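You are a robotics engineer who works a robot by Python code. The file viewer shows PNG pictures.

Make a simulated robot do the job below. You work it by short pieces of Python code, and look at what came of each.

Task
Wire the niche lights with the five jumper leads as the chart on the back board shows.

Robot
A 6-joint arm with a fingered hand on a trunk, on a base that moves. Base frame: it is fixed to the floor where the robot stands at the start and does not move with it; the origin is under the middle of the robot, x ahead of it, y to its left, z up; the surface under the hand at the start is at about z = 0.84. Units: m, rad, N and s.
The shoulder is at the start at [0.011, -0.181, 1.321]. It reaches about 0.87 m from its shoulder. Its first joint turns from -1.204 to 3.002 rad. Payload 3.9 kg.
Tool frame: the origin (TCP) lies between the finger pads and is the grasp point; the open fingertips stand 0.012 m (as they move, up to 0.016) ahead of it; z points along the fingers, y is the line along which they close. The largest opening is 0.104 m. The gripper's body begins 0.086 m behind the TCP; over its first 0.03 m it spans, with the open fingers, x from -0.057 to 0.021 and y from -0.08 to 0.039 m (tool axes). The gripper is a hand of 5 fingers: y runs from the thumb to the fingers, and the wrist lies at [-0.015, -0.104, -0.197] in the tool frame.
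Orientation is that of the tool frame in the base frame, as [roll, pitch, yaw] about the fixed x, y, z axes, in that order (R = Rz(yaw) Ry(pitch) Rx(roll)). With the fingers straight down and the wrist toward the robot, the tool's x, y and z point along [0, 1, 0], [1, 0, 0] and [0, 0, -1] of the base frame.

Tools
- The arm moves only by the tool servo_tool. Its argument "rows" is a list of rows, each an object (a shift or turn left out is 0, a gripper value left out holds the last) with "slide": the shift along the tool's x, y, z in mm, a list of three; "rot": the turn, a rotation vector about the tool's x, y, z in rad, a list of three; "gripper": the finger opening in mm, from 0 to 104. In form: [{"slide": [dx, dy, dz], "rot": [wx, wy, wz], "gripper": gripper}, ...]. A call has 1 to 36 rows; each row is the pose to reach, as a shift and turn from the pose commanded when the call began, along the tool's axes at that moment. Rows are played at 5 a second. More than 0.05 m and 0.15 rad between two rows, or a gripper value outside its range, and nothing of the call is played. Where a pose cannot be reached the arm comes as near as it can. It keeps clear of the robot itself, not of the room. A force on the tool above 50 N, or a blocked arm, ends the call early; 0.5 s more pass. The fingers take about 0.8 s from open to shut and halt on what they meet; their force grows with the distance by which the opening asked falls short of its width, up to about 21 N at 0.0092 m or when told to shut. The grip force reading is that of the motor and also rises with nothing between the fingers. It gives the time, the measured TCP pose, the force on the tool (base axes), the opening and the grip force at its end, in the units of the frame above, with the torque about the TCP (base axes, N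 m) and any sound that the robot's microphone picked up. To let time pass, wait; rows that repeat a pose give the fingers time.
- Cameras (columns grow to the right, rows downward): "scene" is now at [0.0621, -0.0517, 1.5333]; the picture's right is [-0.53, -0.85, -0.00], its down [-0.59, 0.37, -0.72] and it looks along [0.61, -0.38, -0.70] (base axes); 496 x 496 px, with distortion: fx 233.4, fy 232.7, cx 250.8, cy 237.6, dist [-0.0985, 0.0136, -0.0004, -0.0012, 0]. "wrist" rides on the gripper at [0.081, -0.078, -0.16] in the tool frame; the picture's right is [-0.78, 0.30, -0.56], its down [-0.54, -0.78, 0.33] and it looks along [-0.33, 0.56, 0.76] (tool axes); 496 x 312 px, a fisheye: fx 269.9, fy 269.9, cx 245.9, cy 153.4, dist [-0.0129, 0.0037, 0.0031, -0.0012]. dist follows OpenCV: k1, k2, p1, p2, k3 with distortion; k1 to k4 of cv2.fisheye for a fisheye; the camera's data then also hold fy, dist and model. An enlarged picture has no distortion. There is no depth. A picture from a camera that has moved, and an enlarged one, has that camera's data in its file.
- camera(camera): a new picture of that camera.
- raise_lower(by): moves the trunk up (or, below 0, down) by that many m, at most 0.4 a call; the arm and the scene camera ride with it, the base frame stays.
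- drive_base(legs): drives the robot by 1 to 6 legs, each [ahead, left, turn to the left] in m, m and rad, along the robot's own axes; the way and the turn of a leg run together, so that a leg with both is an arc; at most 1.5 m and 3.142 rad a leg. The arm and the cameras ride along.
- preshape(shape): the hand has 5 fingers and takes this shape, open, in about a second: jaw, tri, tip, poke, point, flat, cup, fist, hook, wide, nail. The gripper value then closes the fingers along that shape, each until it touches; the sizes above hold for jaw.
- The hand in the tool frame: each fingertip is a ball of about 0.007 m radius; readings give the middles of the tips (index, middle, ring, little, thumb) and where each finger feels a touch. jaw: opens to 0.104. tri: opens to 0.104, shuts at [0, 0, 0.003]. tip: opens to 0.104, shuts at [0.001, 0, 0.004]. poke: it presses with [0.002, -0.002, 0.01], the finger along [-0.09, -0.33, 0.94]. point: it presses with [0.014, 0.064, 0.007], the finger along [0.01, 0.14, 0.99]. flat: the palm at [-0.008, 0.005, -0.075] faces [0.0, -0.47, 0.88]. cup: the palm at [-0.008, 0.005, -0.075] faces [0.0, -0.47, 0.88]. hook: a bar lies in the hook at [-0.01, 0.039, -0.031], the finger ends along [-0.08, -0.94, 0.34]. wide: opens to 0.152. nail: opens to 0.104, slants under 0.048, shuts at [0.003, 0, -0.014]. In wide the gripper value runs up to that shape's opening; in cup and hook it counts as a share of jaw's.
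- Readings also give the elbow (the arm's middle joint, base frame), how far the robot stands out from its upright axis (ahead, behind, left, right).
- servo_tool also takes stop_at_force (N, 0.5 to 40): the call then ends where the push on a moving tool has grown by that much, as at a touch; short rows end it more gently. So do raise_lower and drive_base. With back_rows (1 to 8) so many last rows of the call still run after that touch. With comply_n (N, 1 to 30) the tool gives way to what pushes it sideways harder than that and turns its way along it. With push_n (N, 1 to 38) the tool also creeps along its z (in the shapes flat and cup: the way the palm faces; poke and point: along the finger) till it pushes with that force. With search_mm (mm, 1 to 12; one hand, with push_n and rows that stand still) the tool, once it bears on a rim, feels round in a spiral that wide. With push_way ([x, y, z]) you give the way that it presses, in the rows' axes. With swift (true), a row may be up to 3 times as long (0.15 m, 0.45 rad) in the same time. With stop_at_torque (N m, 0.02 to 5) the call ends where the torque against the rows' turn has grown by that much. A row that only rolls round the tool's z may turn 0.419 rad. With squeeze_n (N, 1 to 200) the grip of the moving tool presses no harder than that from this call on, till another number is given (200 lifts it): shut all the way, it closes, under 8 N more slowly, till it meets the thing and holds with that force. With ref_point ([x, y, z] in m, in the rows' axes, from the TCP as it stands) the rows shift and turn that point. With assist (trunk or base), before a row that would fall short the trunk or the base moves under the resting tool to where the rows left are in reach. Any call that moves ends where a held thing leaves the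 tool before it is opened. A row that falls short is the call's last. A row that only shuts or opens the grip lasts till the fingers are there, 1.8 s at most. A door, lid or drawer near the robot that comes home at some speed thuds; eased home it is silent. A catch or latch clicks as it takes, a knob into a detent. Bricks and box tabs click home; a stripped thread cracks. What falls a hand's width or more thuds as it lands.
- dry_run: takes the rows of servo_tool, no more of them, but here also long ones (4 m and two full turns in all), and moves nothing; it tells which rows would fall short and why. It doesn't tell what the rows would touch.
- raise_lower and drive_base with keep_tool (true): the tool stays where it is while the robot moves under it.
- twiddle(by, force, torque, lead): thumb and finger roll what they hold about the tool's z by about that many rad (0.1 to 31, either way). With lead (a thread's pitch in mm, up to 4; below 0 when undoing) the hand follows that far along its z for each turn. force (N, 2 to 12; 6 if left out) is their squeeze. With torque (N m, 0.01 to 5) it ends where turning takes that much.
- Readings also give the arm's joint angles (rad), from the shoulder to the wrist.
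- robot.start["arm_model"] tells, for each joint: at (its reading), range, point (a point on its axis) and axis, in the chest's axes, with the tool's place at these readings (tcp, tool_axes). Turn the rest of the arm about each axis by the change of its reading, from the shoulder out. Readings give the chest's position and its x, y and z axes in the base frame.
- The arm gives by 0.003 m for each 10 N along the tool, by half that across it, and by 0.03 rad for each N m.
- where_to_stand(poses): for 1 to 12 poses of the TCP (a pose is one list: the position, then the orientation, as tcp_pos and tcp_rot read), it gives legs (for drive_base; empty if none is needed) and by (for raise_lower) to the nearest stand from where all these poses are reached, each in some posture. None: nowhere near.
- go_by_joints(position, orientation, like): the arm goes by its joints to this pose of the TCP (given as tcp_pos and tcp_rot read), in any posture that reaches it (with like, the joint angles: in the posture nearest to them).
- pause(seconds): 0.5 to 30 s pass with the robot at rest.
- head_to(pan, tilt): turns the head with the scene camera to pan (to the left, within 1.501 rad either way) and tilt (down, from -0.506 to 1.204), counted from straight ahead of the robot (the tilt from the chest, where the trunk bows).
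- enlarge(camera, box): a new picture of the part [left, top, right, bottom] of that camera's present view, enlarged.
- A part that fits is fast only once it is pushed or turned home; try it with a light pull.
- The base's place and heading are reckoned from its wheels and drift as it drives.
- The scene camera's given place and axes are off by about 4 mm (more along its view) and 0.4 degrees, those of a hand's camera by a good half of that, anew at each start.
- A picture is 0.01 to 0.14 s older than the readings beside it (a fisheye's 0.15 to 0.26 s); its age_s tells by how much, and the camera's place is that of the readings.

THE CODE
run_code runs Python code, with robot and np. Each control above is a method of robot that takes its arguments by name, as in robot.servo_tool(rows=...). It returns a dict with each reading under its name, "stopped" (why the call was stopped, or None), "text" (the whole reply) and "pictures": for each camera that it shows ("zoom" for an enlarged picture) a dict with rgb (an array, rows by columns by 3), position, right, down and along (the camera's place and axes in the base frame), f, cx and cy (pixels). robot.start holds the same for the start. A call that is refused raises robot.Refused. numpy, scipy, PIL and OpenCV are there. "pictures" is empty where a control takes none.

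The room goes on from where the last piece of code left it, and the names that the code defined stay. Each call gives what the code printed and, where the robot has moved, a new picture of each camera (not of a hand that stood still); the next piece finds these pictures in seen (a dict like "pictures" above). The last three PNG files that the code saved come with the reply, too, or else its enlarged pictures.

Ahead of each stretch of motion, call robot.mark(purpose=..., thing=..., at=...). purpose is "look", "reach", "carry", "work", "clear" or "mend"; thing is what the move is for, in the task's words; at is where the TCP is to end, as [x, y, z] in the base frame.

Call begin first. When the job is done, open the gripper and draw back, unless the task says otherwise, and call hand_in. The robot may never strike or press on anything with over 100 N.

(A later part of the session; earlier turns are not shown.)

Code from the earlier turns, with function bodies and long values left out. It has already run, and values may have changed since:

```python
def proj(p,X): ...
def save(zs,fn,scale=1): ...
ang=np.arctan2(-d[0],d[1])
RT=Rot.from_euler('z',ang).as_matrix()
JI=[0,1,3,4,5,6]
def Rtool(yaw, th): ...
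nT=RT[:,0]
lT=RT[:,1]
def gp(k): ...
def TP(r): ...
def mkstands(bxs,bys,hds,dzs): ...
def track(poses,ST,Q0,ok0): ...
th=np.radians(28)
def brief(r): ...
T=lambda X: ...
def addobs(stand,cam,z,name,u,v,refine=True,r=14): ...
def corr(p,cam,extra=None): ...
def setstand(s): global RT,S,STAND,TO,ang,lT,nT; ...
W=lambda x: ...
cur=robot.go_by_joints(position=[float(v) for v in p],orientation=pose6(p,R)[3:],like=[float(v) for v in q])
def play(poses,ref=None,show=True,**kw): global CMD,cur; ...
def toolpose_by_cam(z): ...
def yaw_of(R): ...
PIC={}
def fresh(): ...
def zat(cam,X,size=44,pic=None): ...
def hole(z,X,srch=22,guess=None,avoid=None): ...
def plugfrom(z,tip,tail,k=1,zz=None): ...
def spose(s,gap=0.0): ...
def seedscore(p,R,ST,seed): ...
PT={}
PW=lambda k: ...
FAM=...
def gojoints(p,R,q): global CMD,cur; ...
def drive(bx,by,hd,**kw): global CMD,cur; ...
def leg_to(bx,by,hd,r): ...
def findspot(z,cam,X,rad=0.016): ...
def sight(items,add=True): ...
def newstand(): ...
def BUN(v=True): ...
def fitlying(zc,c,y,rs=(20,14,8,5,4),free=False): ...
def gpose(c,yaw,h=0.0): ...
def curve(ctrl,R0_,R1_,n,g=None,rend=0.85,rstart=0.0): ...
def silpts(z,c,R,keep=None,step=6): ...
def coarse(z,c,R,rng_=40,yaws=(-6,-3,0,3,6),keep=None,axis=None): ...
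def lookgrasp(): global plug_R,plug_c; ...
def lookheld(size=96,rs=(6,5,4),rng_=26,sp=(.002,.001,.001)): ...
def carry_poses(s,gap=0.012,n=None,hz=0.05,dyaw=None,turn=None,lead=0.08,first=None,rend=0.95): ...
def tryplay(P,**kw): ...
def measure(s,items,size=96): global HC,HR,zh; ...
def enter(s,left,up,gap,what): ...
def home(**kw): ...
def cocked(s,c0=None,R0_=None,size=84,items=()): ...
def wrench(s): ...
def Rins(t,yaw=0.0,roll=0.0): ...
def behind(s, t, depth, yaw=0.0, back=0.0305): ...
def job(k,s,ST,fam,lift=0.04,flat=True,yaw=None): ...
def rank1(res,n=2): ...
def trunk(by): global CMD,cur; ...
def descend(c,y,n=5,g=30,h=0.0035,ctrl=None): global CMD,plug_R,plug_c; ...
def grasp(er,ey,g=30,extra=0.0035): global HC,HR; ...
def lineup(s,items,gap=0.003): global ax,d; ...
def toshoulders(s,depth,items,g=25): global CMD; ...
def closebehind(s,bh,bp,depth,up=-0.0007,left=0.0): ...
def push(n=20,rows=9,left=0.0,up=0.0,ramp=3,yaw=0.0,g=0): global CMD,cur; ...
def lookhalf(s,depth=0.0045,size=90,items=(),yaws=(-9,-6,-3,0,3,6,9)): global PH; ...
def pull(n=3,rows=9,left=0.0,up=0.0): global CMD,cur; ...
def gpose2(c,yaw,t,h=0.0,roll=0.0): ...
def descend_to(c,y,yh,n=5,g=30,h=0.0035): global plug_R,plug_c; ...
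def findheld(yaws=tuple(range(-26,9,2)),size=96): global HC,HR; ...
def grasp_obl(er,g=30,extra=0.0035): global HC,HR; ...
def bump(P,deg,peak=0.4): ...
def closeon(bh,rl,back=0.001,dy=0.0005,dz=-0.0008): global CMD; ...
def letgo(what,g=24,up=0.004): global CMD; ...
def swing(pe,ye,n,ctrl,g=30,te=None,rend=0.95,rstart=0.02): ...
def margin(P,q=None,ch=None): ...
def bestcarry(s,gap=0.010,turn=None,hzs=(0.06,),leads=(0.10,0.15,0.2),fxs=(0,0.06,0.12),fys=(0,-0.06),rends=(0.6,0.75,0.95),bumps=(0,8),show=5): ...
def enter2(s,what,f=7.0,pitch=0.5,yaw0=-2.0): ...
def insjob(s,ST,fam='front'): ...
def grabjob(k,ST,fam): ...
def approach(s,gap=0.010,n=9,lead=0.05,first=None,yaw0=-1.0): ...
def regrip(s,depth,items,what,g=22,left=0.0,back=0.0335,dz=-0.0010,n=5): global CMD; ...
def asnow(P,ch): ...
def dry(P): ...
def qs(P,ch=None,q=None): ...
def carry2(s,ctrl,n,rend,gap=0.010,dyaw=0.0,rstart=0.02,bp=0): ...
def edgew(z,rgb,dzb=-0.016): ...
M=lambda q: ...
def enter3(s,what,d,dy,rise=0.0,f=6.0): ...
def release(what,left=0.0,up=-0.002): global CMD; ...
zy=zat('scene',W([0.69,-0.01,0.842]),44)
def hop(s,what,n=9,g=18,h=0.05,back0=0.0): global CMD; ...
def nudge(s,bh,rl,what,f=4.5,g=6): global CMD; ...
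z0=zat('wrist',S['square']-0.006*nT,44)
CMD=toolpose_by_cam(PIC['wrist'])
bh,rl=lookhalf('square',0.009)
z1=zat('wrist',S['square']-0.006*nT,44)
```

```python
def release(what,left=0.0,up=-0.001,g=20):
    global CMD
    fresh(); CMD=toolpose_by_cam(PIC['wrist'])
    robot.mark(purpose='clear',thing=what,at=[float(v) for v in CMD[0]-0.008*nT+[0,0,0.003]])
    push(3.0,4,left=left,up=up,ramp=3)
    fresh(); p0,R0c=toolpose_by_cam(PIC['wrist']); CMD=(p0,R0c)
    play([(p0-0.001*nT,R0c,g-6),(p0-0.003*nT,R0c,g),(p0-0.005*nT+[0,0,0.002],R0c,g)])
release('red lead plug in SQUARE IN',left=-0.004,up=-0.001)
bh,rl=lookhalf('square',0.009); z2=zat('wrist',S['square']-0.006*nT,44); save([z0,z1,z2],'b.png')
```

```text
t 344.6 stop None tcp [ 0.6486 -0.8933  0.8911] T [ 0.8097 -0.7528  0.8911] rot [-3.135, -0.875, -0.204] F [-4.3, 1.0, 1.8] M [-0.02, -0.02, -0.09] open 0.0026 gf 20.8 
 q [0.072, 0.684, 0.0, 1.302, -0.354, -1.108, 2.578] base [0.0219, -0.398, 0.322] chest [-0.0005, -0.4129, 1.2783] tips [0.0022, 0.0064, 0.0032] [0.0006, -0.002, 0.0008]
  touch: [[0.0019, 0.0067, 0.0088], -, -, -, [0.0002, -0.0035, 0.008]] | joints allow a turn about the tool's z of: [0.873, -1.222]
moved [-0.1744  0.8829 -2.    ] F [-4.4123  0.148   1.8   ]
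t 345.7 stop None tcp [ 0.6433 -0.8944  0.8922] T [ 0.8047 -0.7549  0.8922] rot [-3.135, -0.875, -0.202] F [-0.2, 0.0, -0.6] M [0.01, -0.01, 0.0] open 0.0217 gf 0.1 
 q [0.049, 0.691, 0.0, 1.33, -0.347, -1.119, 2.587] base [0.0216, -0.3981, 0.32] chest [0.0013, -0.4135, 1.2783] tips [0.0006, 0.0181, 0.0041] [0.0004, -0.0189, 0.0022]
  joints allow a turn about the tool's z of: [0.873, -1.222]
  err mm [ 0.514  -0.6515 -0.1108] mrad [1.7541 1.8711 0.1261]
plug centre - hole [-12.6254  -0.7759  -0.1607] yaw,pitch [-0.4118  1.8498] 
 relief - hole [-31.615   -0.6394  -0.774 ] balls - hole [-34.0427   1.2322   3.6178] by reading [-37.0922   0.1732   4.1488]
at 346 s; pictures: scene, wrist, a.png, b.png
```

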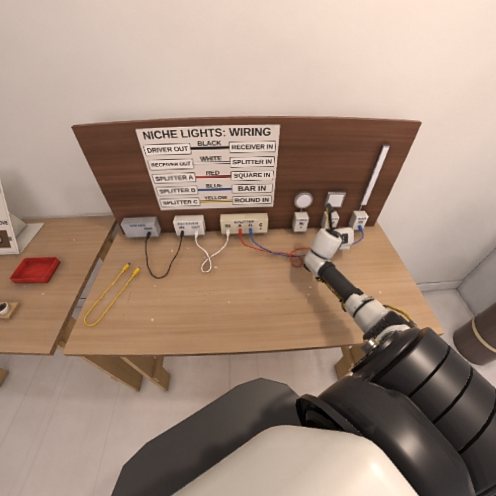

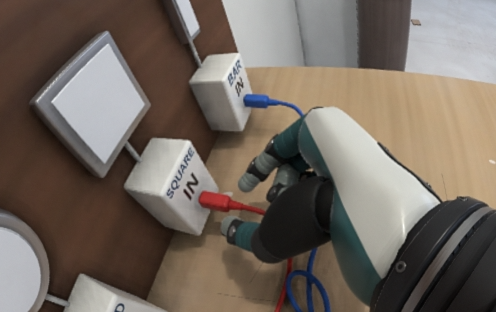

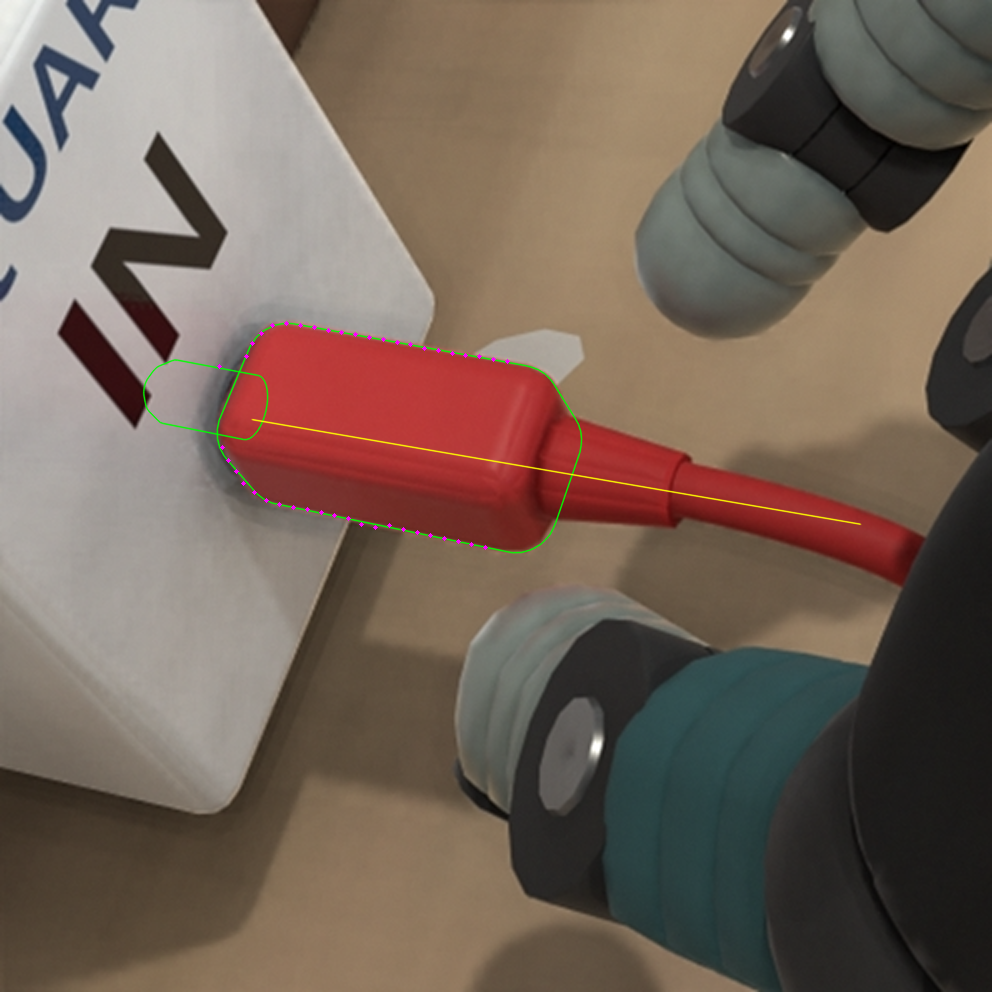

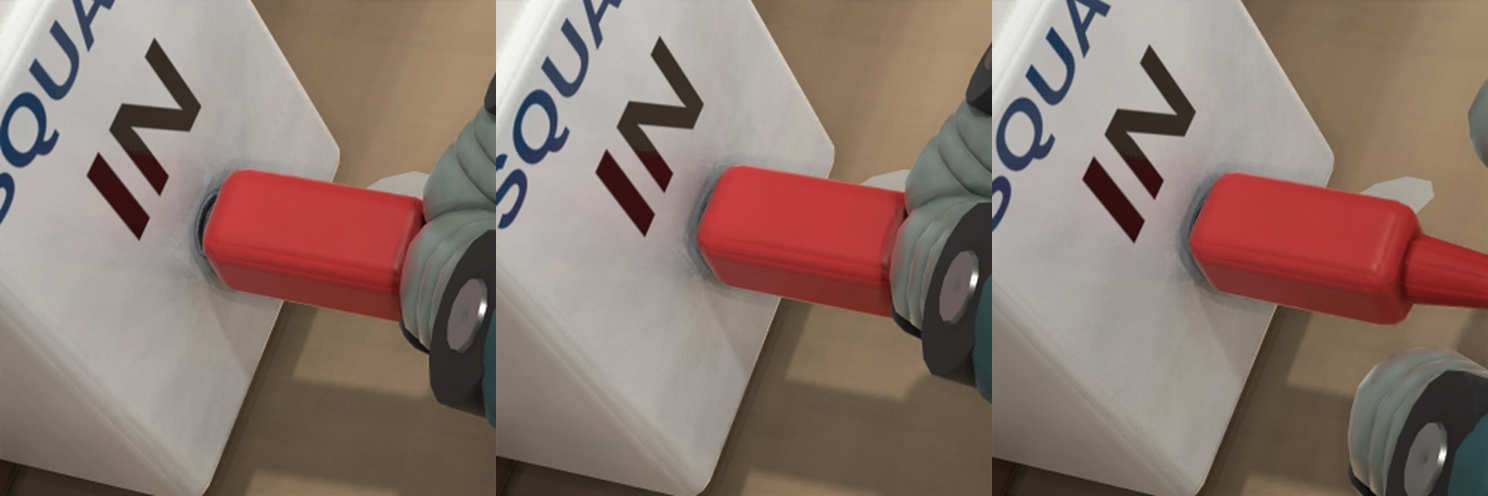

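```python
zc=corr(zy,'scene'); 
for k,tip,tail in [('y1',(343,257),(205,410)),('y2',(518,311),(383,467))]:
    c,R,L_=plugfrom(zc,tip,tail,1.5); c,R,im=fitlying(zc,c,yaw_of(R),rs=(8,6,5,4)); PT[k]=(T(c),yaw_of(R)-ang)
def posejob(poses,ST,fam='front'):
    m0,Q0=seedscore(*poses[0],ST,FAM[fam]); m=np.minimum(m0,Q0[:,1]+0.2); Q=Q0
    for p in poses[1:]:
        m,Q=track([p],ST,Q,m); m=np.minimum(m,Q[:,1]+0.2)
    return m,Q0,Q
def presspose(s): 
    a=behind(s,np.radians(50),0.008); return [a,behind(s,np.radians(50),0.02),(a[0]+[0,0,0.04],a[1])]
ST=mkstands([0.08,0.11,0.14],np.arange(-0.1,0.21,0.025),np.arange(10,46,5),[-0.04])
c,y=PW('y2')
J={s:posejob(presspose(s),ST) for s in ['drv','rin','rout','sin','A']}
J['y2']=posejob([gpose(c,y),gpose(c,y,0.04),(W([0.62,-0.12,0.92]),Rtool(y,np.radians(33)))],ST)
m=np.min([J[k][0] for k in ['drv','rin','rout','y2']],0)
for i in np.argsort(-m)[:10]: print(ST[0][i].round(3),round(m[i],2),{k:round(float(J[k][0][i]),2) for k in J},J['y2'][1][i][JI].round(2))
ST=mkstands([0.08,0.11,0.14],np.arange(-0.45,-0.1,0.025),np.arange(10,46,5),[-0.04])
ip=lambda s:[spose(s,0.06),spose(s,0.012),spose(s,-0.012),(spose(s,-0.012)[0],Rins(np.radians(20)))]+presspose(s)
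J={s:posejob(ip(s),ST) for s in ['round','C']}; J.update({s:posejob(presspose(s),ST) for s in ['A','sin']})
for nm,pos,yw in [('ya',(0.56,-0.30),110),('yb',(0.60,-0.28),60),('yc',(0.55,-0.33),140)]:
    cc=W([*pos,0.845]); J[nm]=posejob([gpose(cc,ang+np.radians(yw)),gpose(cc,ang+np.radians(yw),0.04)],ST,'mid')
m=np.min([J[k][0] for k in J],0)
for i in np.argsort(-m)[:8]: print(ST[0][i].round(3),round(m[i],2),{k:round(float(J[k][0][i]),2) for k in J})
```

```text
T [0.7058 0.0143 0.8444] yawT -21.5
T [ 0.6879 -0.0301  0.8444] yawT -21.9
[ 0.08  0.2  15.   -0.04] 0.22 {'drv': 0.34, 'rin': 0.51, 'rout': 0.41, 'sin': -1.0, 'A': -1.0, 'y2': 0.22} [ 0.52  0.02  1.09 -0.77 -1.63  2.34]
[ 0.11  0.2  15.   -0.04] 0.18 {'drv': 0.33, 'rin': 0.58, 'rout': 0.58, 'sin': 0.2, 'A': -1.0, 'y2': 0.18} [ 0.42  0.    1.24 -0.79 -1.68  2.31]
[ 0.08   0.175 15.    -0.04 ] 0.17 {'drv': 0.29, 'rin': 0.52, 'rout': 0.47, 'sin': -1.0, 'A': -1.0, 'y2': 0.17} [ 0.53 -0.03  1.06 -0.81 -1.64  2.37]
[ 0.14  0.2  15.   -0.04] 0.15 {'drv': 0.33, 'rin': 0.6, 'rout': 0.66, 'sin': 0.47, 'A': 0.24, 'y2': 0.15} [ 0.33 -0.02  1.37 -0.81 -1.71  2.28]
[ 0.11   0.175 15.    -0.04 ] 0.15 {'drv': 0.28, 'rin': 0.53, 'rout': 0.61, 'sin': 0.36, 'A': -1.0, 'y2': 0.15} [ 0.44 -0.05  1.21 -0.84 -1.68  2.33]
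[ 0.08   0.125 20.    -0.04 ] 0.15 {'drv': 0.29, 'rin': 0.53, 'rout': 0.59, 'sin': 0.41, 'A': 0.14, 'y2': 0.15} [ 0.52 -0.04  1.07 -0.81 -1.71  2.43]
[ 0.08  0.2  20.   -0.04] 0.14 {'drv': 0.43, 'rin': 0.58, 'rout': 0.51, 'sin': -1.0, 'A': -1.0, 'y2': 0.14} [ 0.45  0.11  1.18 -0.69 -1.69  2.36]
[ 0.08  0.15 20.   -0.04] 0.14 {'drv': 0.34, 'rin': 0.57, 'rout': 0.58, 'sin': 0.29, 'A': -1.0, 'y2': 0.14} [ 0.5   0.01  1.12 -0.78 -1.71  2.4 ]
[ 0.08   0.175 20.    -0.04 ] 0.14 {'drv': 0.38, 'rin': 0.59, 'rout': 0.55, 'sin': 0.1, 'A': -1.0, 'y2': 0.14} [ 0.47  0.06  1.15 -0.73 -1.7   2.38]
[ 0.08  0.2  10.   -0.04] 0.13 {'drv': 0.25, 'rin': 0.38, 'rout': 0.24, 'sin': -1.0, 'A': -1.0, 'y2': 0.13} [ 0.58 -0.07  0.99 -0.85 -1.58  2.34]
[ 0.11 -0.2  25.   -0.04] 0.31 {'round': 0.42, 'C': 0.45, 'A': 0.42, 'sin': 0.32, 'ya': 0.31, 'yb': 0.31, 'yc': 0.32}
[ 0.08  -0.225 30.    -0.04 ] 0.28 {'round': 0.31, 'C': 0.45, 'A': 0.47, 'sin': 0.38, 'ya': 0.31, 'yb': 0.37, 'yc': 0.28}
[ 0.08 -0.25 30.   -0.04] 0.27 {'round': 0.37, 'C': 0.43, 'A': 0.42, 'sin': 0.34, 'ya': 0.34, 'yb': 0.27, 'yc': 0.41}
[ 0.14  -0.175 20.    -0.04 ] 0.25 {'round': 0.5, 'C': 0.47, 'A': 0.36, 'sin': 0.26, 'ya': 0.27, 'yb': 0.25, 'yc': 0.35}
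[ 0.14 -0.15 15.   -0.04] 0.22 {'round': 0.3, 'C': 0.48, 'A': 0.32, 'sin': 0.22, 'ya': 0.32, 'yb': 0.25, 'yc': 0.49}
[ 0.08  -0.275 35.    -0.04 ] 0.21 {'round': 0.31, 'C': 0.36, 'A': 0.43, 'sin': 0.38, 'ya': 0.32, 'yb': 0.29, 'yc': 0.21}
[ 0.11 -0.25 30.   -0.04] 0.2 {'round': 0.36, 'C': 0.37, 'A': 0.41, 'sin': 0.32, 'ya': 0.27, 'yb': 0.2, 'yc': 0.26}
[ 0.08 -0.3  35.   -0.04] 0.2 {'round': 0.34, 'C': 0.35, 'A': 0.42, 'sin': 0.34, 'ya': 0.32, 'yb': 0.2, 'yc': 0.39}
at 346 s; pictures: none, as the robot has not moved
```

```python
Lst=(0.115,0.125,20)
ST=mkstands([Lst[0]],[Lst[1]],[Lst[2]],[-0.04]); c,y=PW('y2')
print({s:round(float(posejob(presspose(s),ST)[0][0]),2) for s in ['drv','rin','rout','sin','A']})
ch=(ST[1][0],ST[2][0]); fresh(); CMD=toolpose_by_cam(PIC['wrist']); p0,R0c=CMD
up=[(p0+[0,0,0.06]-0.02*nT,R0c,20)]
for dyw in [0,10]:
    Q=asnow([(W([0.75,-0.3,0.95]),Rins(np.radians(45))),behind('drv',np.radians(50),0.008),gpose(c,y+np.radians(dyw),0.05),gpose(c,y+np.radians(dyw),-0.002),(W([0.63,-0.13,0.92]),Rtool(y+np.radians(10),th))],ch)
    print(dyw,dry(up+Q)); print(qs(up+Q)[2:])
```

```text
{'drv': 0.27, 'rin': 0.54, 'rout': 0.6, 'sin': 0.59, 'A': 0.49}
0 every row is in reach
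[[ 0.43  0.07  1.13 -0.92 -1.15  2.44]
 [ 0.44 -0.07  1.36 -0.88 -1.85  2.27]
 [ 0.41 -0.07  1.24 -0.85 -1.75  2.39]
 [ 0.15  0.18  1.83 -0.64 -1.87  2.05]]
10 every row is in reach
[[ 0.43  0.07  1.13 -0.92 -1.15  2.44]
 [ 0.37 -0.07  1.48 -0.87 -1.75  2.12]
 [ 0.33 -0.06  1.36 -0.85 -1.65  2.24]
 [ 0.15  0.18  1.83 -0.64 -1.87  2.05]]
at 346 s; pictures: scene, wrist
```

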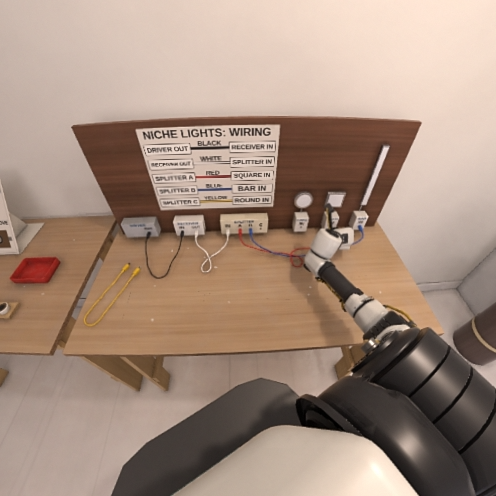

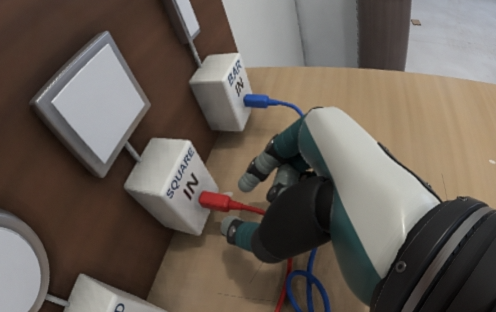

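```python
robot.mark(purpose='reach',thing='red lead plug in SPLITTER A',at=[float(v) for v in behind('A',np.radians(50),0.008)[0]])
pe=W([0.785,-0.775,0.945])
P=curve([p0,p0+[0,0,0.035],pe+[0,0,-0.005]+0.005*nT,pe],R0c,Rins(np.radians(50),np.radians(8)),5,20,1.0,0.3)
if tryplay(P):
    drive(0.115,0.14,20)
    newstand()
    strip=sight([('scene',n) for n in ['round','m1','m3','m4','m5','m9']]+[('wrist','C'),('wrist','round')],add=False); save(strip,'a.png',1.3)
```

```text
margins [0.42, 0.42, 0.37, 0.3, 0.26] end q [-0.29  1.04  0.    1.59 -0.07 -1.08  2.74] step 0.019 0.055
t 347.2 stop None tcp [ 0.6189 -0.9072  0.947 ] T [ 0.7832 -0.7722  0.947 ] rot [-3.14, -0.872, -0.059] F [0.3, -0.7, 0.0] M [-0.01, 0.02, 0.02] open 0.0204 gf 0.1 
 q [-0.298, 1.051, 0.0, 1.623, -0.07, -1.112, 2.747] base [0.0216, -0.398, 0.322] chest [0.0013, -0.414, 1.2783] tips [-0.0003, 0.0177, 0.0042] [0.0, -0.0181, 0.0028]
  joints allow a turn about the tool's z of: [0.698, -0.873]
  err mm [-1.7892  2.8031  2.    ] mrad [ 0.9231  0.799  -2.4402]
leg [ 0.237  0.473 -0.168]
t 350.7 stop None tcp [ 0.6492 -0.4817  0.9484] T [ 0.7305 -0.3489  0.9484] rot [-3.141, -0.869, -0.224] F [-0.3, -0.3, 0.0] M [0.01, -0.02, 0.01] open 0.0204 gf 0.1 
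 q [-0.295, 1.049, 0.0, 1.621, -0.07, -1.112, 2.742] base [0.1428, 0.1155, 0.153] chest [0.1196, 0.107, 1.2798] tips [-0.0003, 0.0177, 0.0042] [0.0, -0.0181, 0.0028]
  base in T [0.118  0.1389 0.    ] 19.937007525868804
at 351 s; pictures: scene, wrist, a.png
```

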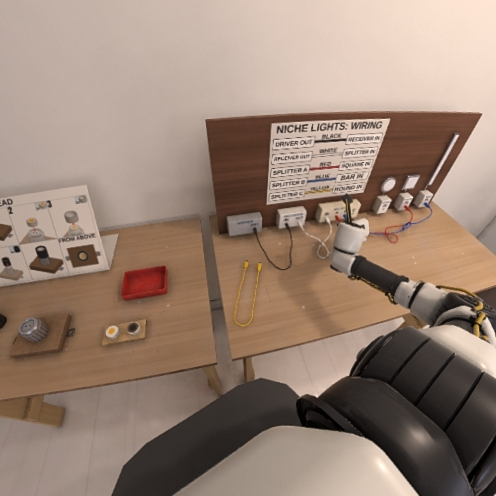

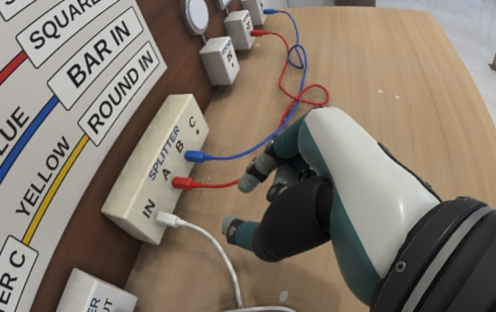

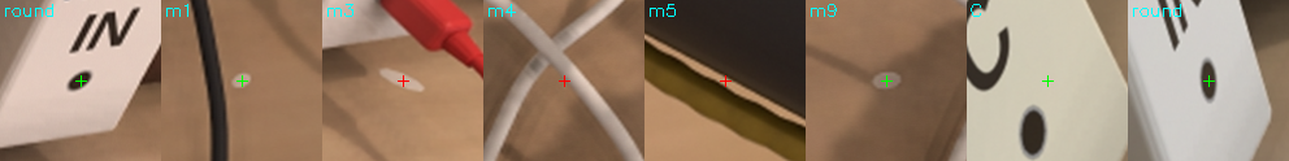

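```python
s1=sight([('scene','round'),('scene','m1'),('scene','m9'),('wrist','round')]); BUN()
s2=sight([('wrist','C')],add=False); save(np.hstack([s1,s2]),'b.png',1.3)
z=zat('wrist',S['C'],56); uv=hole(z,S['C']); print(uv,proj(corr(z,'wrist'),S['C']))
if np.linalg.norm(uv-proj(corr(z,'wrist'),S['C']))<18: addobs(STAND,'wrist',z,'C',*uv,False); BUN()
save([zat('wrist',S[s]-0.01*nT,40) for s in ['B','A','sin']],'c.png')
```

```text
cost 120.3 n 169 maxres mm 0.37 sz 0.8835+-0.0009 zt 0.8385 sy [-0.0497 -0.1777 -0.2317 -0.3516 -0.3977 -0.4377 -0.4777 -0.6348 -0.7547 -0.8748]
 stand [ 0.0017  0.0044 -0.191 ] cams [[ 0.5474 -5.5252 -0.5193 -3.391   1.0347  2.4064]
 [-0.9525 -0.1709 -2.9322  1.91    0.3331  1.1218]] max view [1.2769 1.4028 1.0686 1.9601 4.1901 7.0292]
[259.2702 253.195 ] [260.9702 255.695 ]
cost 120.4 n 170 maxres mm 0.37 sz 0.8834+-0.0009 zt 0.8385 sy [-0.0497 -0.1777 -0.2317 -0.3516 -0.3977 -0.4377 -0.4777 -0.6348 -0.7547 -0.8748]
 stand [ 0.0017  0.0046 -0.191 ] cams [[ 0.4934 -5.5361 -0.5025 -3.4112  1.0692  2.4326]
 [-0.9538 -0.1871 -2.9146  1.8758  0.3537  1.1509]] max view [1.2784 1.4057 1.0735 1.9868 4.1848 7.0276]
at 351 s; pictures: b.png, c.png
```

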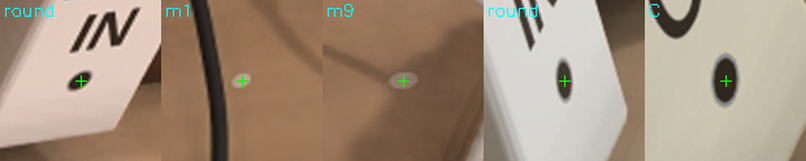

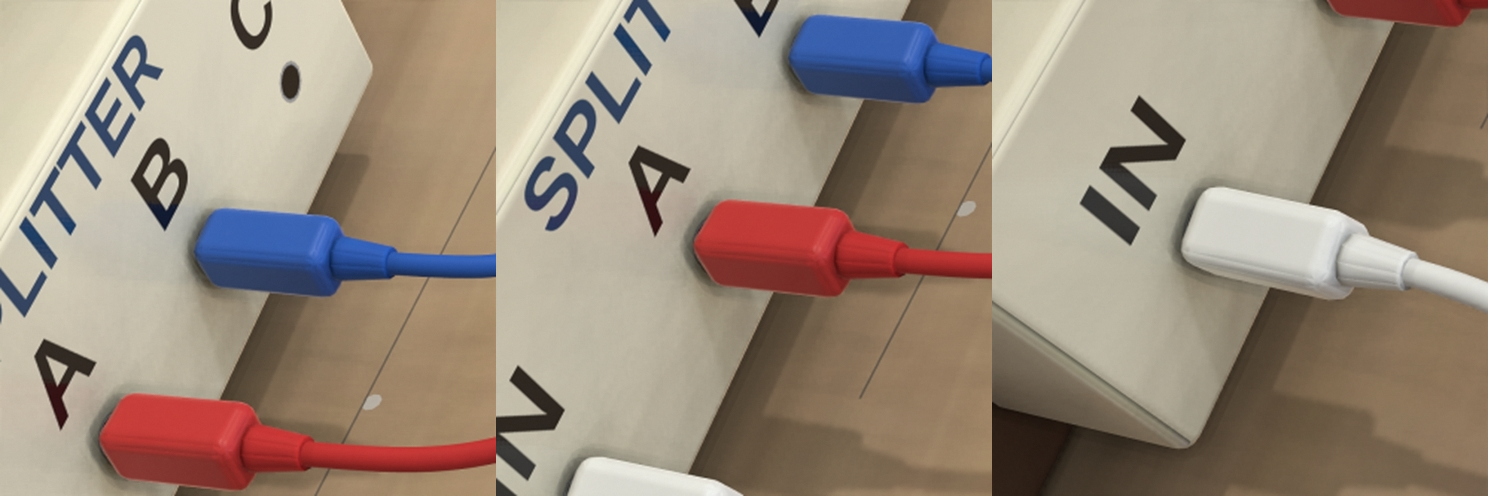

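```python
def hop(s,what,n=9,g=18,h0=0.05,h=0.05):
    global CMD
    fresh(); p0,R0c=toolpose_by_cam(PIC['wrist']); CMD=(p0,R0c)
    pe,Re=behind(s,np.radians(50),0.008,back=0.034); pe=pe+[0,0,-0.001]
    P=curve([p0,p0+[0,0,h0]-0.004*nT,pe+[0,0,h]-0.004*nT,pe],R0c,Re,n,g,0.8)
    robot.mark(purpose='reach',thing=what,at=[float(v) for v in pe])
    return tryplay(P)
def repress(s,bh,rl,what,left,up=0.002,n=22):
    global CMD,cur
    z0=zat('wrist',S[s]-0.006*nT,44)
    fresh(); p0,R0c=toolpose_by_cam(PIC['wrist']); CMD=(p0,R0c)
    e=rl+np.array([-0.0005,0.0002,-0.0007])-bh; sh=RT@e; print('shift',e*1000)
    robot.mark(purpose='work',thing=what,at=[float(v) for v in p0+0.004*nT])
    play([(p0+sh*0.7,R0c,12),(p0+sh,R0c,0),(p0+sh,R0c,0)])
    fresh(); CMD=toolpose_by_cam(PIC['wrist'])
    push(n,7,left=left,up=up,ramp=4)
    r=lookhalf(s,0.009); z1=zat('wrist',S[s]-0.006*nT,44); return z0,z1
if hop('A','red lead plug in SPLITTER A',n=8,h0=-0.005,h=0.04):
    bh,rl=lookhalf('A',0.008,items=['C'])
    z0,z1=repress('A',bh,rl,'red lead plug flush in SPLITTER A',left=0.005); save([z0,z1],'b.png')
```

```text
margins [0.28, 0.3, 0.38, 0.47, 0.55, 0.6, 0.59, 0.55] end q [ 0.26  0.74  0.    0.89 -0.28 -0.67  2.41] step 0.025 0.007
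t 353.3 stop None tcp [ 0.7172 -0.5407  0.8872] T [ 0.806  -0.3996  0.8872] rot [-3.139, -0.87, -0.192] F [-0.9, 0.2, -0.1] M [0.04, 0.0, -0.04] open 0.0194 gf 0.1 
 q [0.234, 0.754, 0.0, 0.946, -0.262, -0.705, 2.4] base [0.1428, 0.1155, 0.153] chest [0.1203, 0.1079, 1.2796] tips [0.0003, 0.0158, 0.0036] [0.0002, -0.0163, 0.0035]
  joints allow a turn about the tool's z of: [1.222, -0.349]
  err mm [ 1.1491 -0.7772  1.2519] mrad [1.6706 2.6638 0.9374]
plug centre - hole [-14.0864  -0.936    0.076 ] yaw,pitch [ 1.0951 -1.5223] 
 relief - hole [-33.0762  -1.2989   0.5807] balls - hole [-33.798    0.5139  -0.7784] by reading [-34.9579  -0.9419  -1.3449]
shift [ 0.2218 -1.6128  0.6591]
t 355.4 stop None tcp [ 0.7164 -0.5427  0.8878] T [ 0.8063 -0.401   0.8878] rot [-3.138, -0.872, -0.191] F [0.1, -0.7, 2.1] M [0.01, 0.01, -0.02] open 0.0 gf 6.9 
 q [0.237, 0.756, 0.0, 0.941, -0.26, -0.7, 2.398] base [0.1428, 0.1155, 0.153] chest [0.12, 0.1078, 1.2797] tips [0.004, 0.0018, 0.0034] [0.0006, -0.0046, 0.0022]
  joints allow a turn about the tool's z of: [1.222, -0.349]
  err mm [ 0.4334 -0.1992  0.6044] mrad [ 0.8621 -2.9619  2.3837]
t 357.1 stop None tcp [ 0.7179 -0.5418  0.8905] T [ 0.8076 -0.3998  0.8905] rot [3.139, -0.86, -0.199] F [-23.0, 1.9, 2.6] M [0.03, 0.08, -0.16] open 0.0 gf 5.3 
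 q [0.284, 0.738, 0.0, 0.901, -0.271, -0.71, 2.367] base [0.1427, 0.1155, 0.153] chest [0.1125, 0.1082, 1.2801] tips [0.0012, 0.0022, 0.0045] [-0.0024, -0.0046, 0.0029]
  mean force: [-22.18, 2.27, 3.41] | touch: [[0.0035, 0.0053, 0.0091], -, -, -, -] | joints allow a turn about the tool's z of: [1.047, -0.349]
moved [1.3009 1.1695 2.7   ] F [-22.9404  -2.5198   2.6   ]
plug centre - hole [-14.2407  -2.1365  -0.2948] yaw,pitch [3.3819 1.1758] 
 relief - hole [-33.2036  -3.2571  -0.6847] balls - hole [-33.6036  -1.5293   2.5787] by reading [-34.5117  -0.974    1.182 ]
at 357 s; pictures: scene, wrist, a.png, b.png
```

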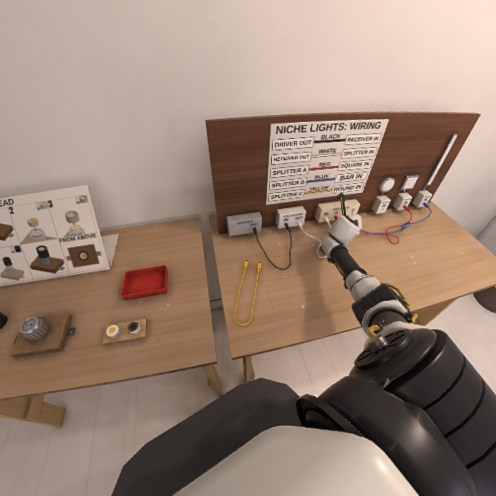

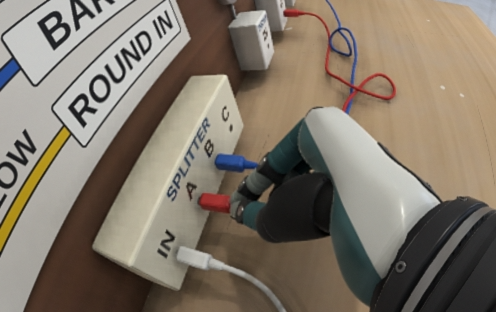

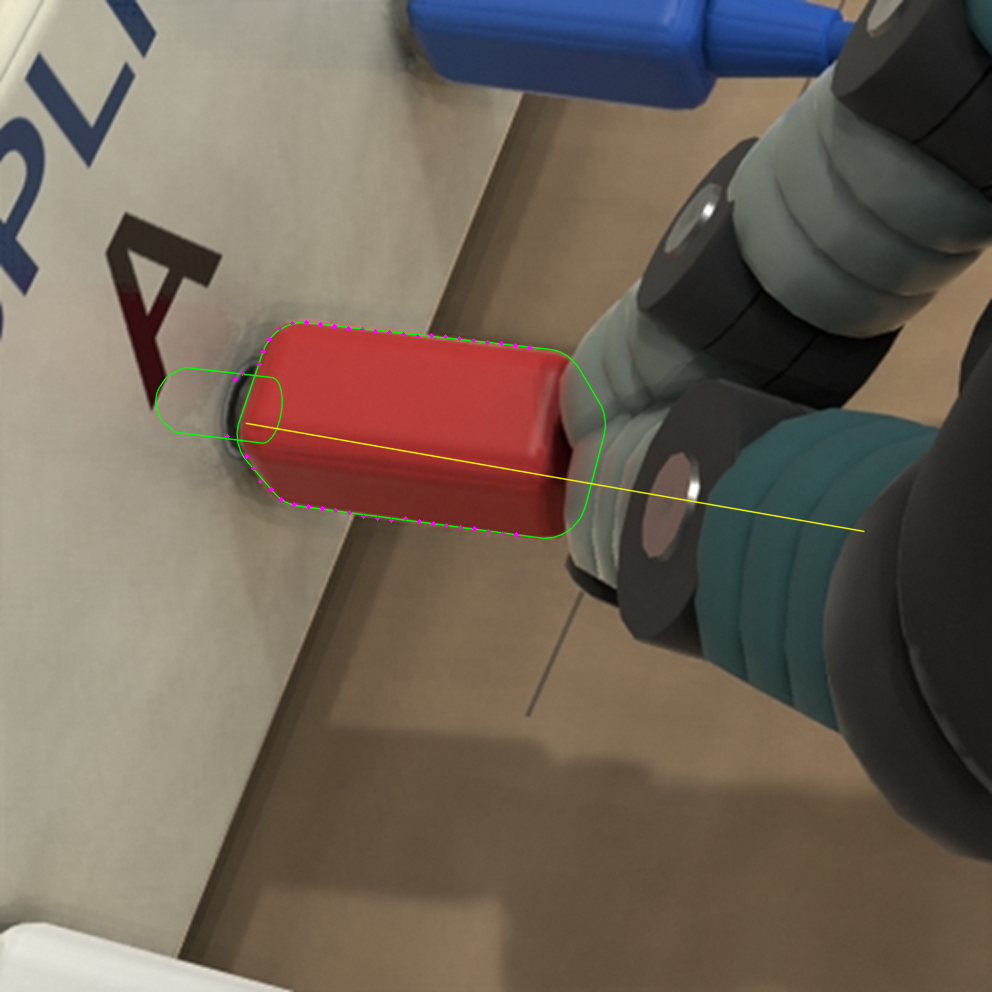

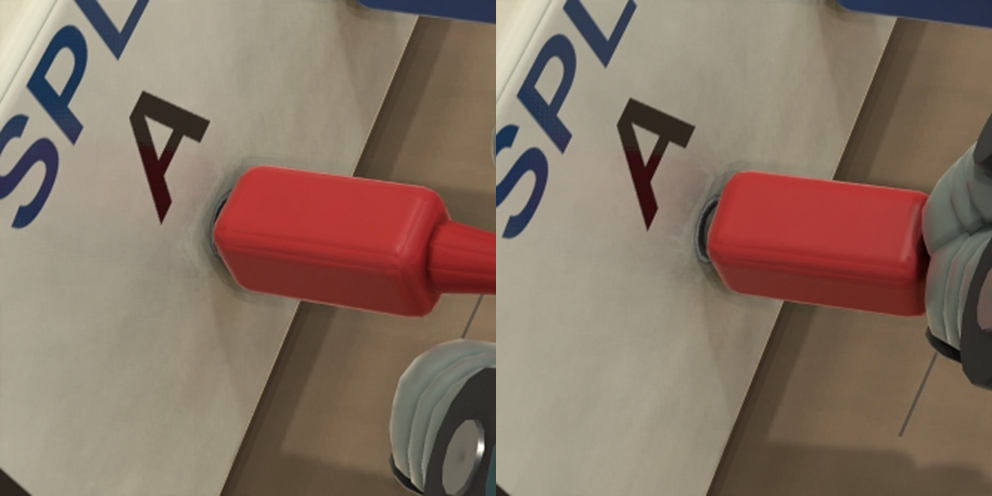

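```python
fresh(); CMD=toolpose_by_cam(PIC['wrist'])
push(26,7,left=0.004,up=0.001,ramp=5)
bh,rl=lookhalf('A',0.009,items=['C']); z2=zat('wrist',S['A']-0.006*nT,44); save([z0,z1,z2],'b.png')
```

```text
t 358.8 stop None tcp [ 0.719  -0.5395  0.8911] T [ 0.8082 -0.3973  0.8911] rot [3.14, -0.86, -0.203] F [-25.2, 2.8, 3.7] M [-0.01, 0.14, -0.23] open 0.0 gf 4.7 
 q [0.29, 0.733, 0.0, 0.904, -0.276, -0.721, 2.365] base [0.1427, 0.1155, 0.153] chest [0.1134, 0.1097, 1.2783] tips [0.0018, 0.002, 0.0028] [-0.0024, -0.0046, 0.0029]
  mean force: [-26.03, 2.63, 4.16] | touch: [[0.0027, 0.0056, 0.0088], -, -, -, -] | joints allow a turn about the tool's z of: [1.047, -0.349]
moved [0.6413 2.4675 0.6   ] F [-25.2716  -2.0557   3.7   ]
plug centre - hole [-13.5503   0.0299  -0.6603] yaw,pitch [-0.0368 -0.2787] 
 relief - hole [-32.55     0.0421  -0.5679] balls - hole [-33.2045   2.463    3.0644] by reading [-34.6985   1.6251   2.5552]
at 359 s; pictures: scene, wrist, a.png, b.png
```

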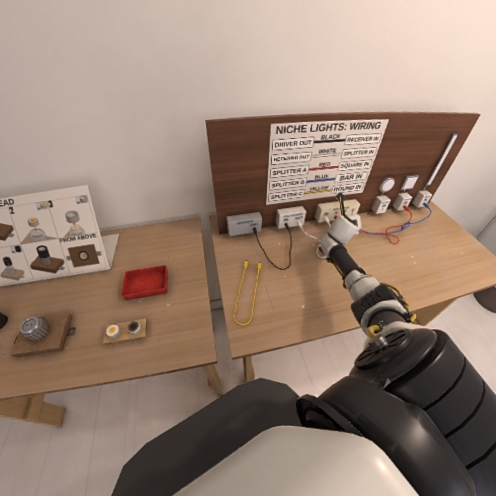

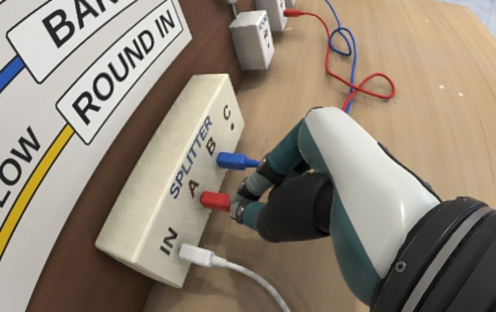

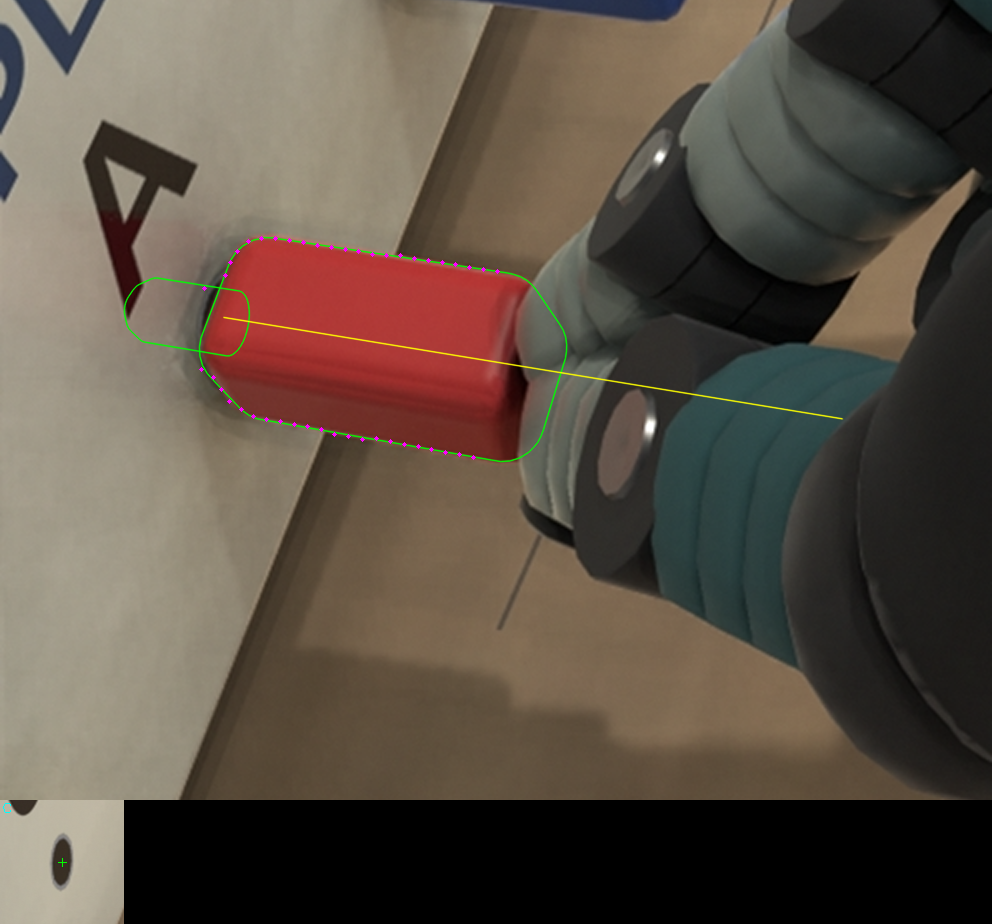

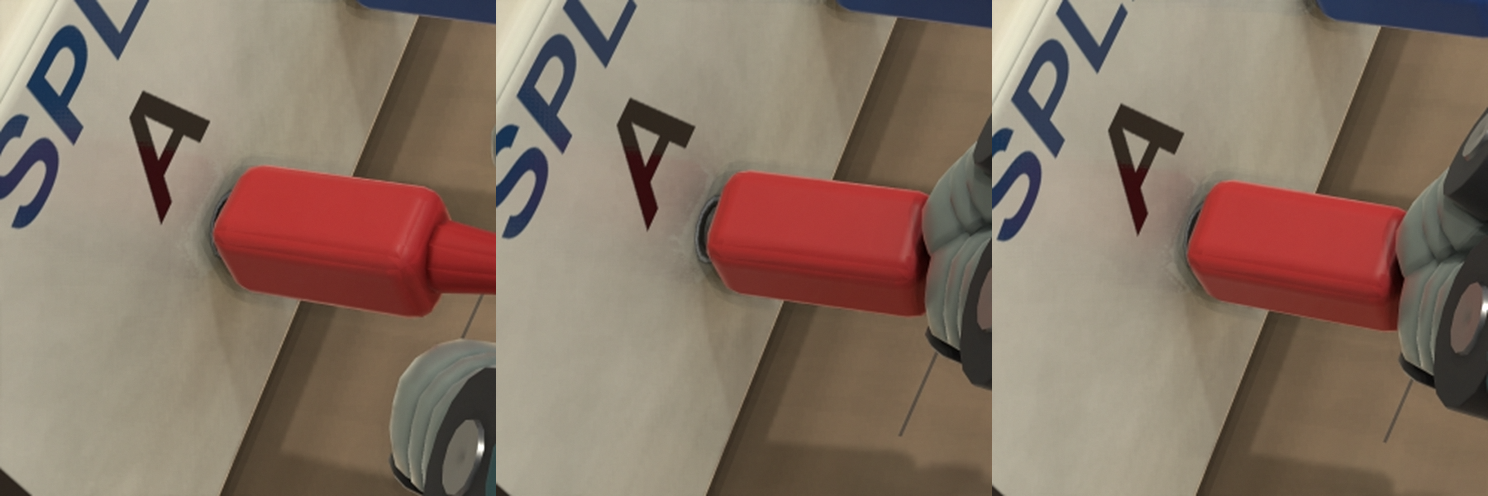

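```python
def rock(n=28,r=0.0018,rows=9,left=0.0,up=0.0):
    global cur,CMD
    p0,R0c=CMD; pb=TP(cur)[0]; out=[]
    for i in range(rows):
        t=(i+1)/rows; a=2*np.pi*t*1.15; rr=r*np.sin(np.pi*t)**0.5 if t<1 else 0
        v=(left*t+rr*np.sin(a))*lT+np.array([0,0,up*t+rr*np.cos(a)])
        out.append({'slide':[float(x) for x in R0c.T@v*1000],'gripper':0})
    cur=robot.servo_tool(rows=out,push_n=n,push_way=[float(v) for v in R0c.T@nT])
    brief(cur); CMD=TP(cur); print('moved',RT.T@(TP(cur)[0]-pb)*1000,'F',RT.T@cur['wrist_force']); return 'snap' in cur['text']
fresh(); CMD=toolpose_by_cam(PIC['wrist'])
rock(29,0.002,8,up=0.0008)
bh,rl=lookhalf('A',0.009,items=['C']); z3=zat('wrist',S['A']-0.006*nT,44); save([z0,z2,z3],'b.png')
```

```text
t 360.6 stop None tcp [ 0.7206 -0.5387  0.8924] T [ 0.8092 -0.3962  0.8924] rot [3.138, -0.855, -0.204] F [-27.6, 2.6, 5.1] M [0.02, 0.12, -0.2] open 0.0 gf 4.8 
 q [0.295, 0.731, 0.0, 0.902, -0.272, -0.724, 2.358] base [0.1428, 0.1155, 0.153] chest [0.1129, 0.11, 1.2783] tips [0.0018, 0.002, 0.0028] [-0.0018, -0.0049, 0.0021]
  touch: [[0.0028, 0.0054, 0.0092], -, -, -, -] | joints allow a turn about the tool's z of: [1.047, -0.349]
moved [1.4181 1.0904 1.3   ] F [-27.5894  -2.7097   5.1   ]
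plug centre - hole [-13.1585   0.1583  -0.6644] yaw,pitch [0.1917 0.2849] 
 relief - hole [-32.1582   0.0948  -0.7589] balls - hole [-33.3215   3.2949   4.6454] by reading [-33.5981   2.6598   4.3374]
at 361 s; pictures: scene, wrist, a.png, b.png
```

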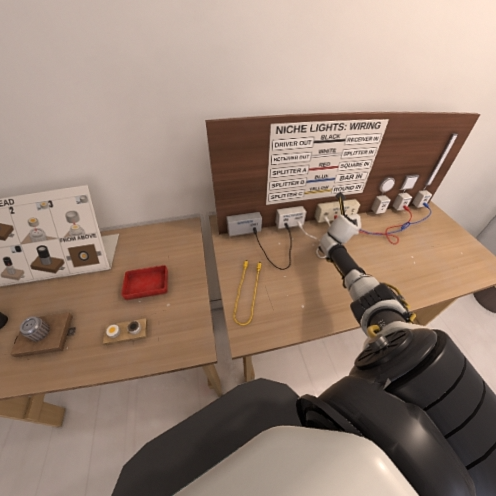

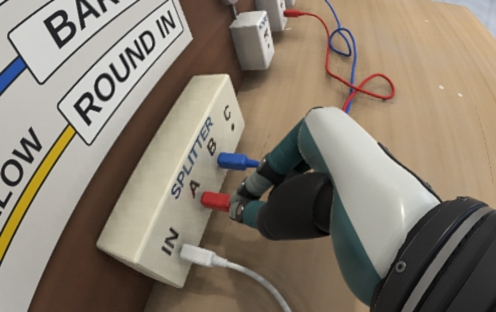

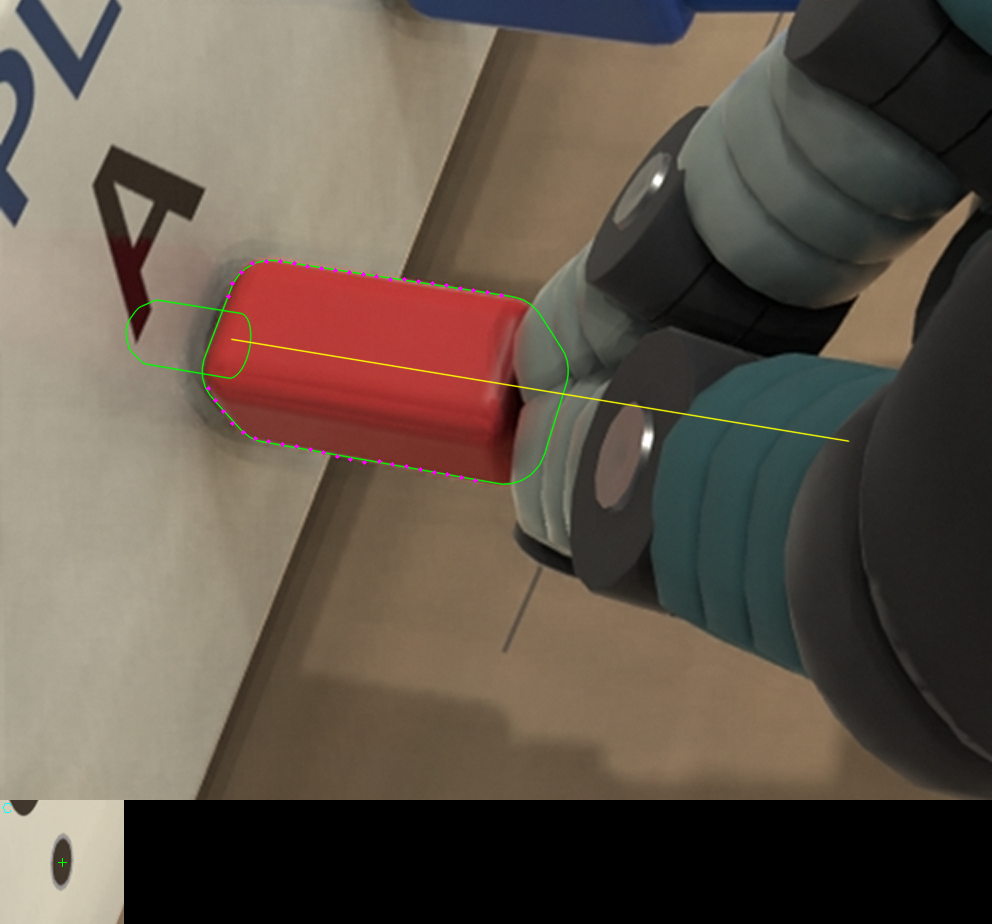

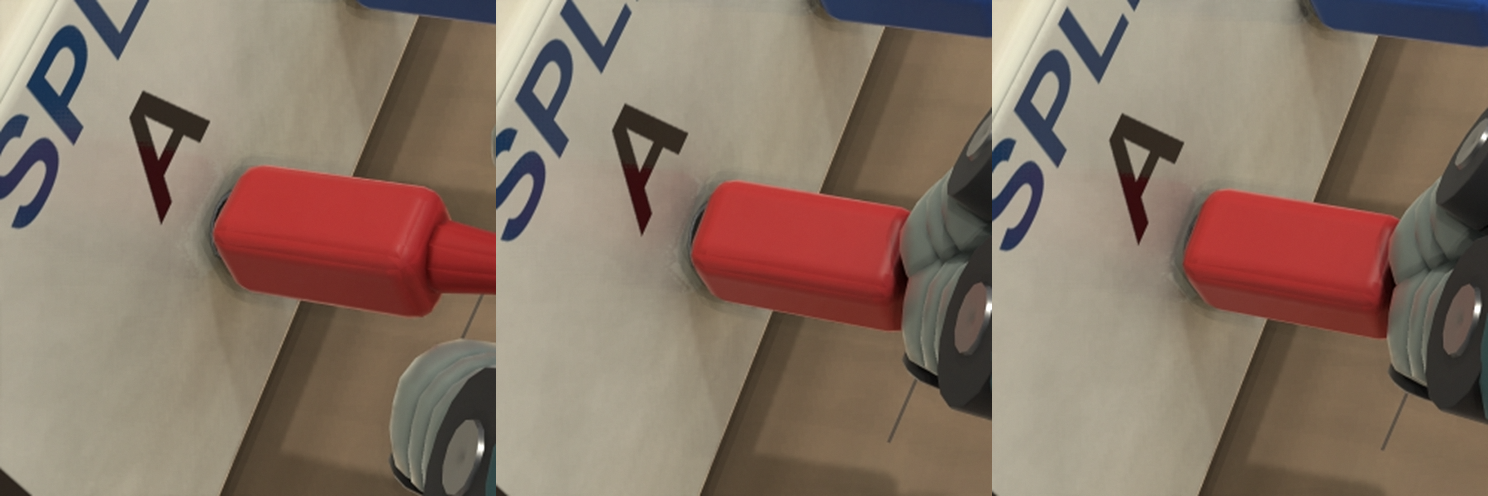

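```python
release('red lead plug in SPLITTER A',left=-0.0065,up=-0.001)
bh,rl=lookhalf('A',0.009,items=['C']); z4=zat('wrist',S['A']-0.006*nT,44)
if hop('sin','white lead plug in SPLITTER IN',n=7,h0=0.04,h=0.04):
    bh,rl=lookhalf('sin',0.008,items=['C']); save([z4,zat('wrist',S['sin']-0.006*nT,44)],'b.png')
```

```text
t 361.8 stop None tcp [ 0.718  -0.5391  0.8923] T [ 0.8066 -0.3973  0.8923] rot [-3.139, -0.869, -0.192] F [-5.1, 2.3, 2.3] M [0.05, 0.05, -0.02] open 0.0 gf 5.5 
 q [0.243, 0.754, 0.0, 0.948, -0.253, -0.712, 2.386] base [0.143, 0.1155, 0.155] chest [0.1197, 0.1083, 1.2783] tips [0.0018, 0.0001, 0.0032] [-0.0017, -0.005, 0.0036]
  joints allow a turn about the tool's z of: [1.222, -0.349]
moved [-2.4762 -0.8878 -0.1   ] F [-5.4447  1.2867  2.3   ]
t 364.7 stop None tcp [ 0.7129 -0.5418  0.8922] T [ 0.8021 -0.4009  0.8922] rot [-3.14, -0.871, -0.191] F [0.3, -1.0, 0.1] M [0.0, 0.03, 0.02] open 0.0171 gf 0.0 
 q [0.211, 0.766, 0.0, 0.983, -0.243, -0.724, 2.4] base [0.1428, 0.1155, 0.153] chest [0.1206, 0.1084, 1.2785] tips [0.0001, 0.0173, 0.0035] [-0.0004, -0.0182, 0.0035]
  joints allow a turn about the tool's z of: [1.222, -0.524]
  err mm [ 0.1101 -3.9786 -0.389 ] mrad [-2.1755 -3.5642  0.175 ]
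plug centre - hole [-13.436   -0.3297  -0.6235] yaw,pitch [-0.271   1.2342] 
 relief - hole [-32.4314  -0.2398  -1.0327] balls - hole [-37.6947  -0.4723   3.5467] by reading [-39.8955  -2.7551   3.3766]
margins [0.62, 0.62, 0.62, 0.61, 0.6, 0.59, 0.58] end q [ 0.22  0.69  0.    1.03 -0.32 -0.79  2.42] step 0.014 0.001
t 366.4 stop None tcp [ 0.7256 -0.4954  0.8882] T [ 0.8057 -0.3529  0.8882] rot [3.141, -0.88, -0.19] F [0.2, 0.6, 0.3] M [0.01, 0.05, 0.0] open 0.0162 gf 0.1 
 q [0.211, 0.693, 0.0, 1.068, -0.328, -0.813, 2.431] base [0.1428, 0.1155, 0.153] chest [0.1209, 0.1088, 1.2785] tips [0.0007, 0.0157, 0.004] [0.0006, -0.017, 0.0022]
  joints allow a turn about the tool's z of: [1.571, -0.698]
  err mm [ 0.7894 -0.0613  2.2467] mrad [-0.3732 -7.3357  1.2004]
plug centre - hole [-13.7549  -0.5184  -0.4015] yaw,pitch [-1.1127  1.4178] 
 relief - hole [-32.7455  -0.1496  -0.8716] balls - hole [-34.0459  -0.0419  -0.3985] by reading [-36.0299  -0.6651   0.2791]
at 366 s; pictures: scene, wrist, a.png, b.png
```

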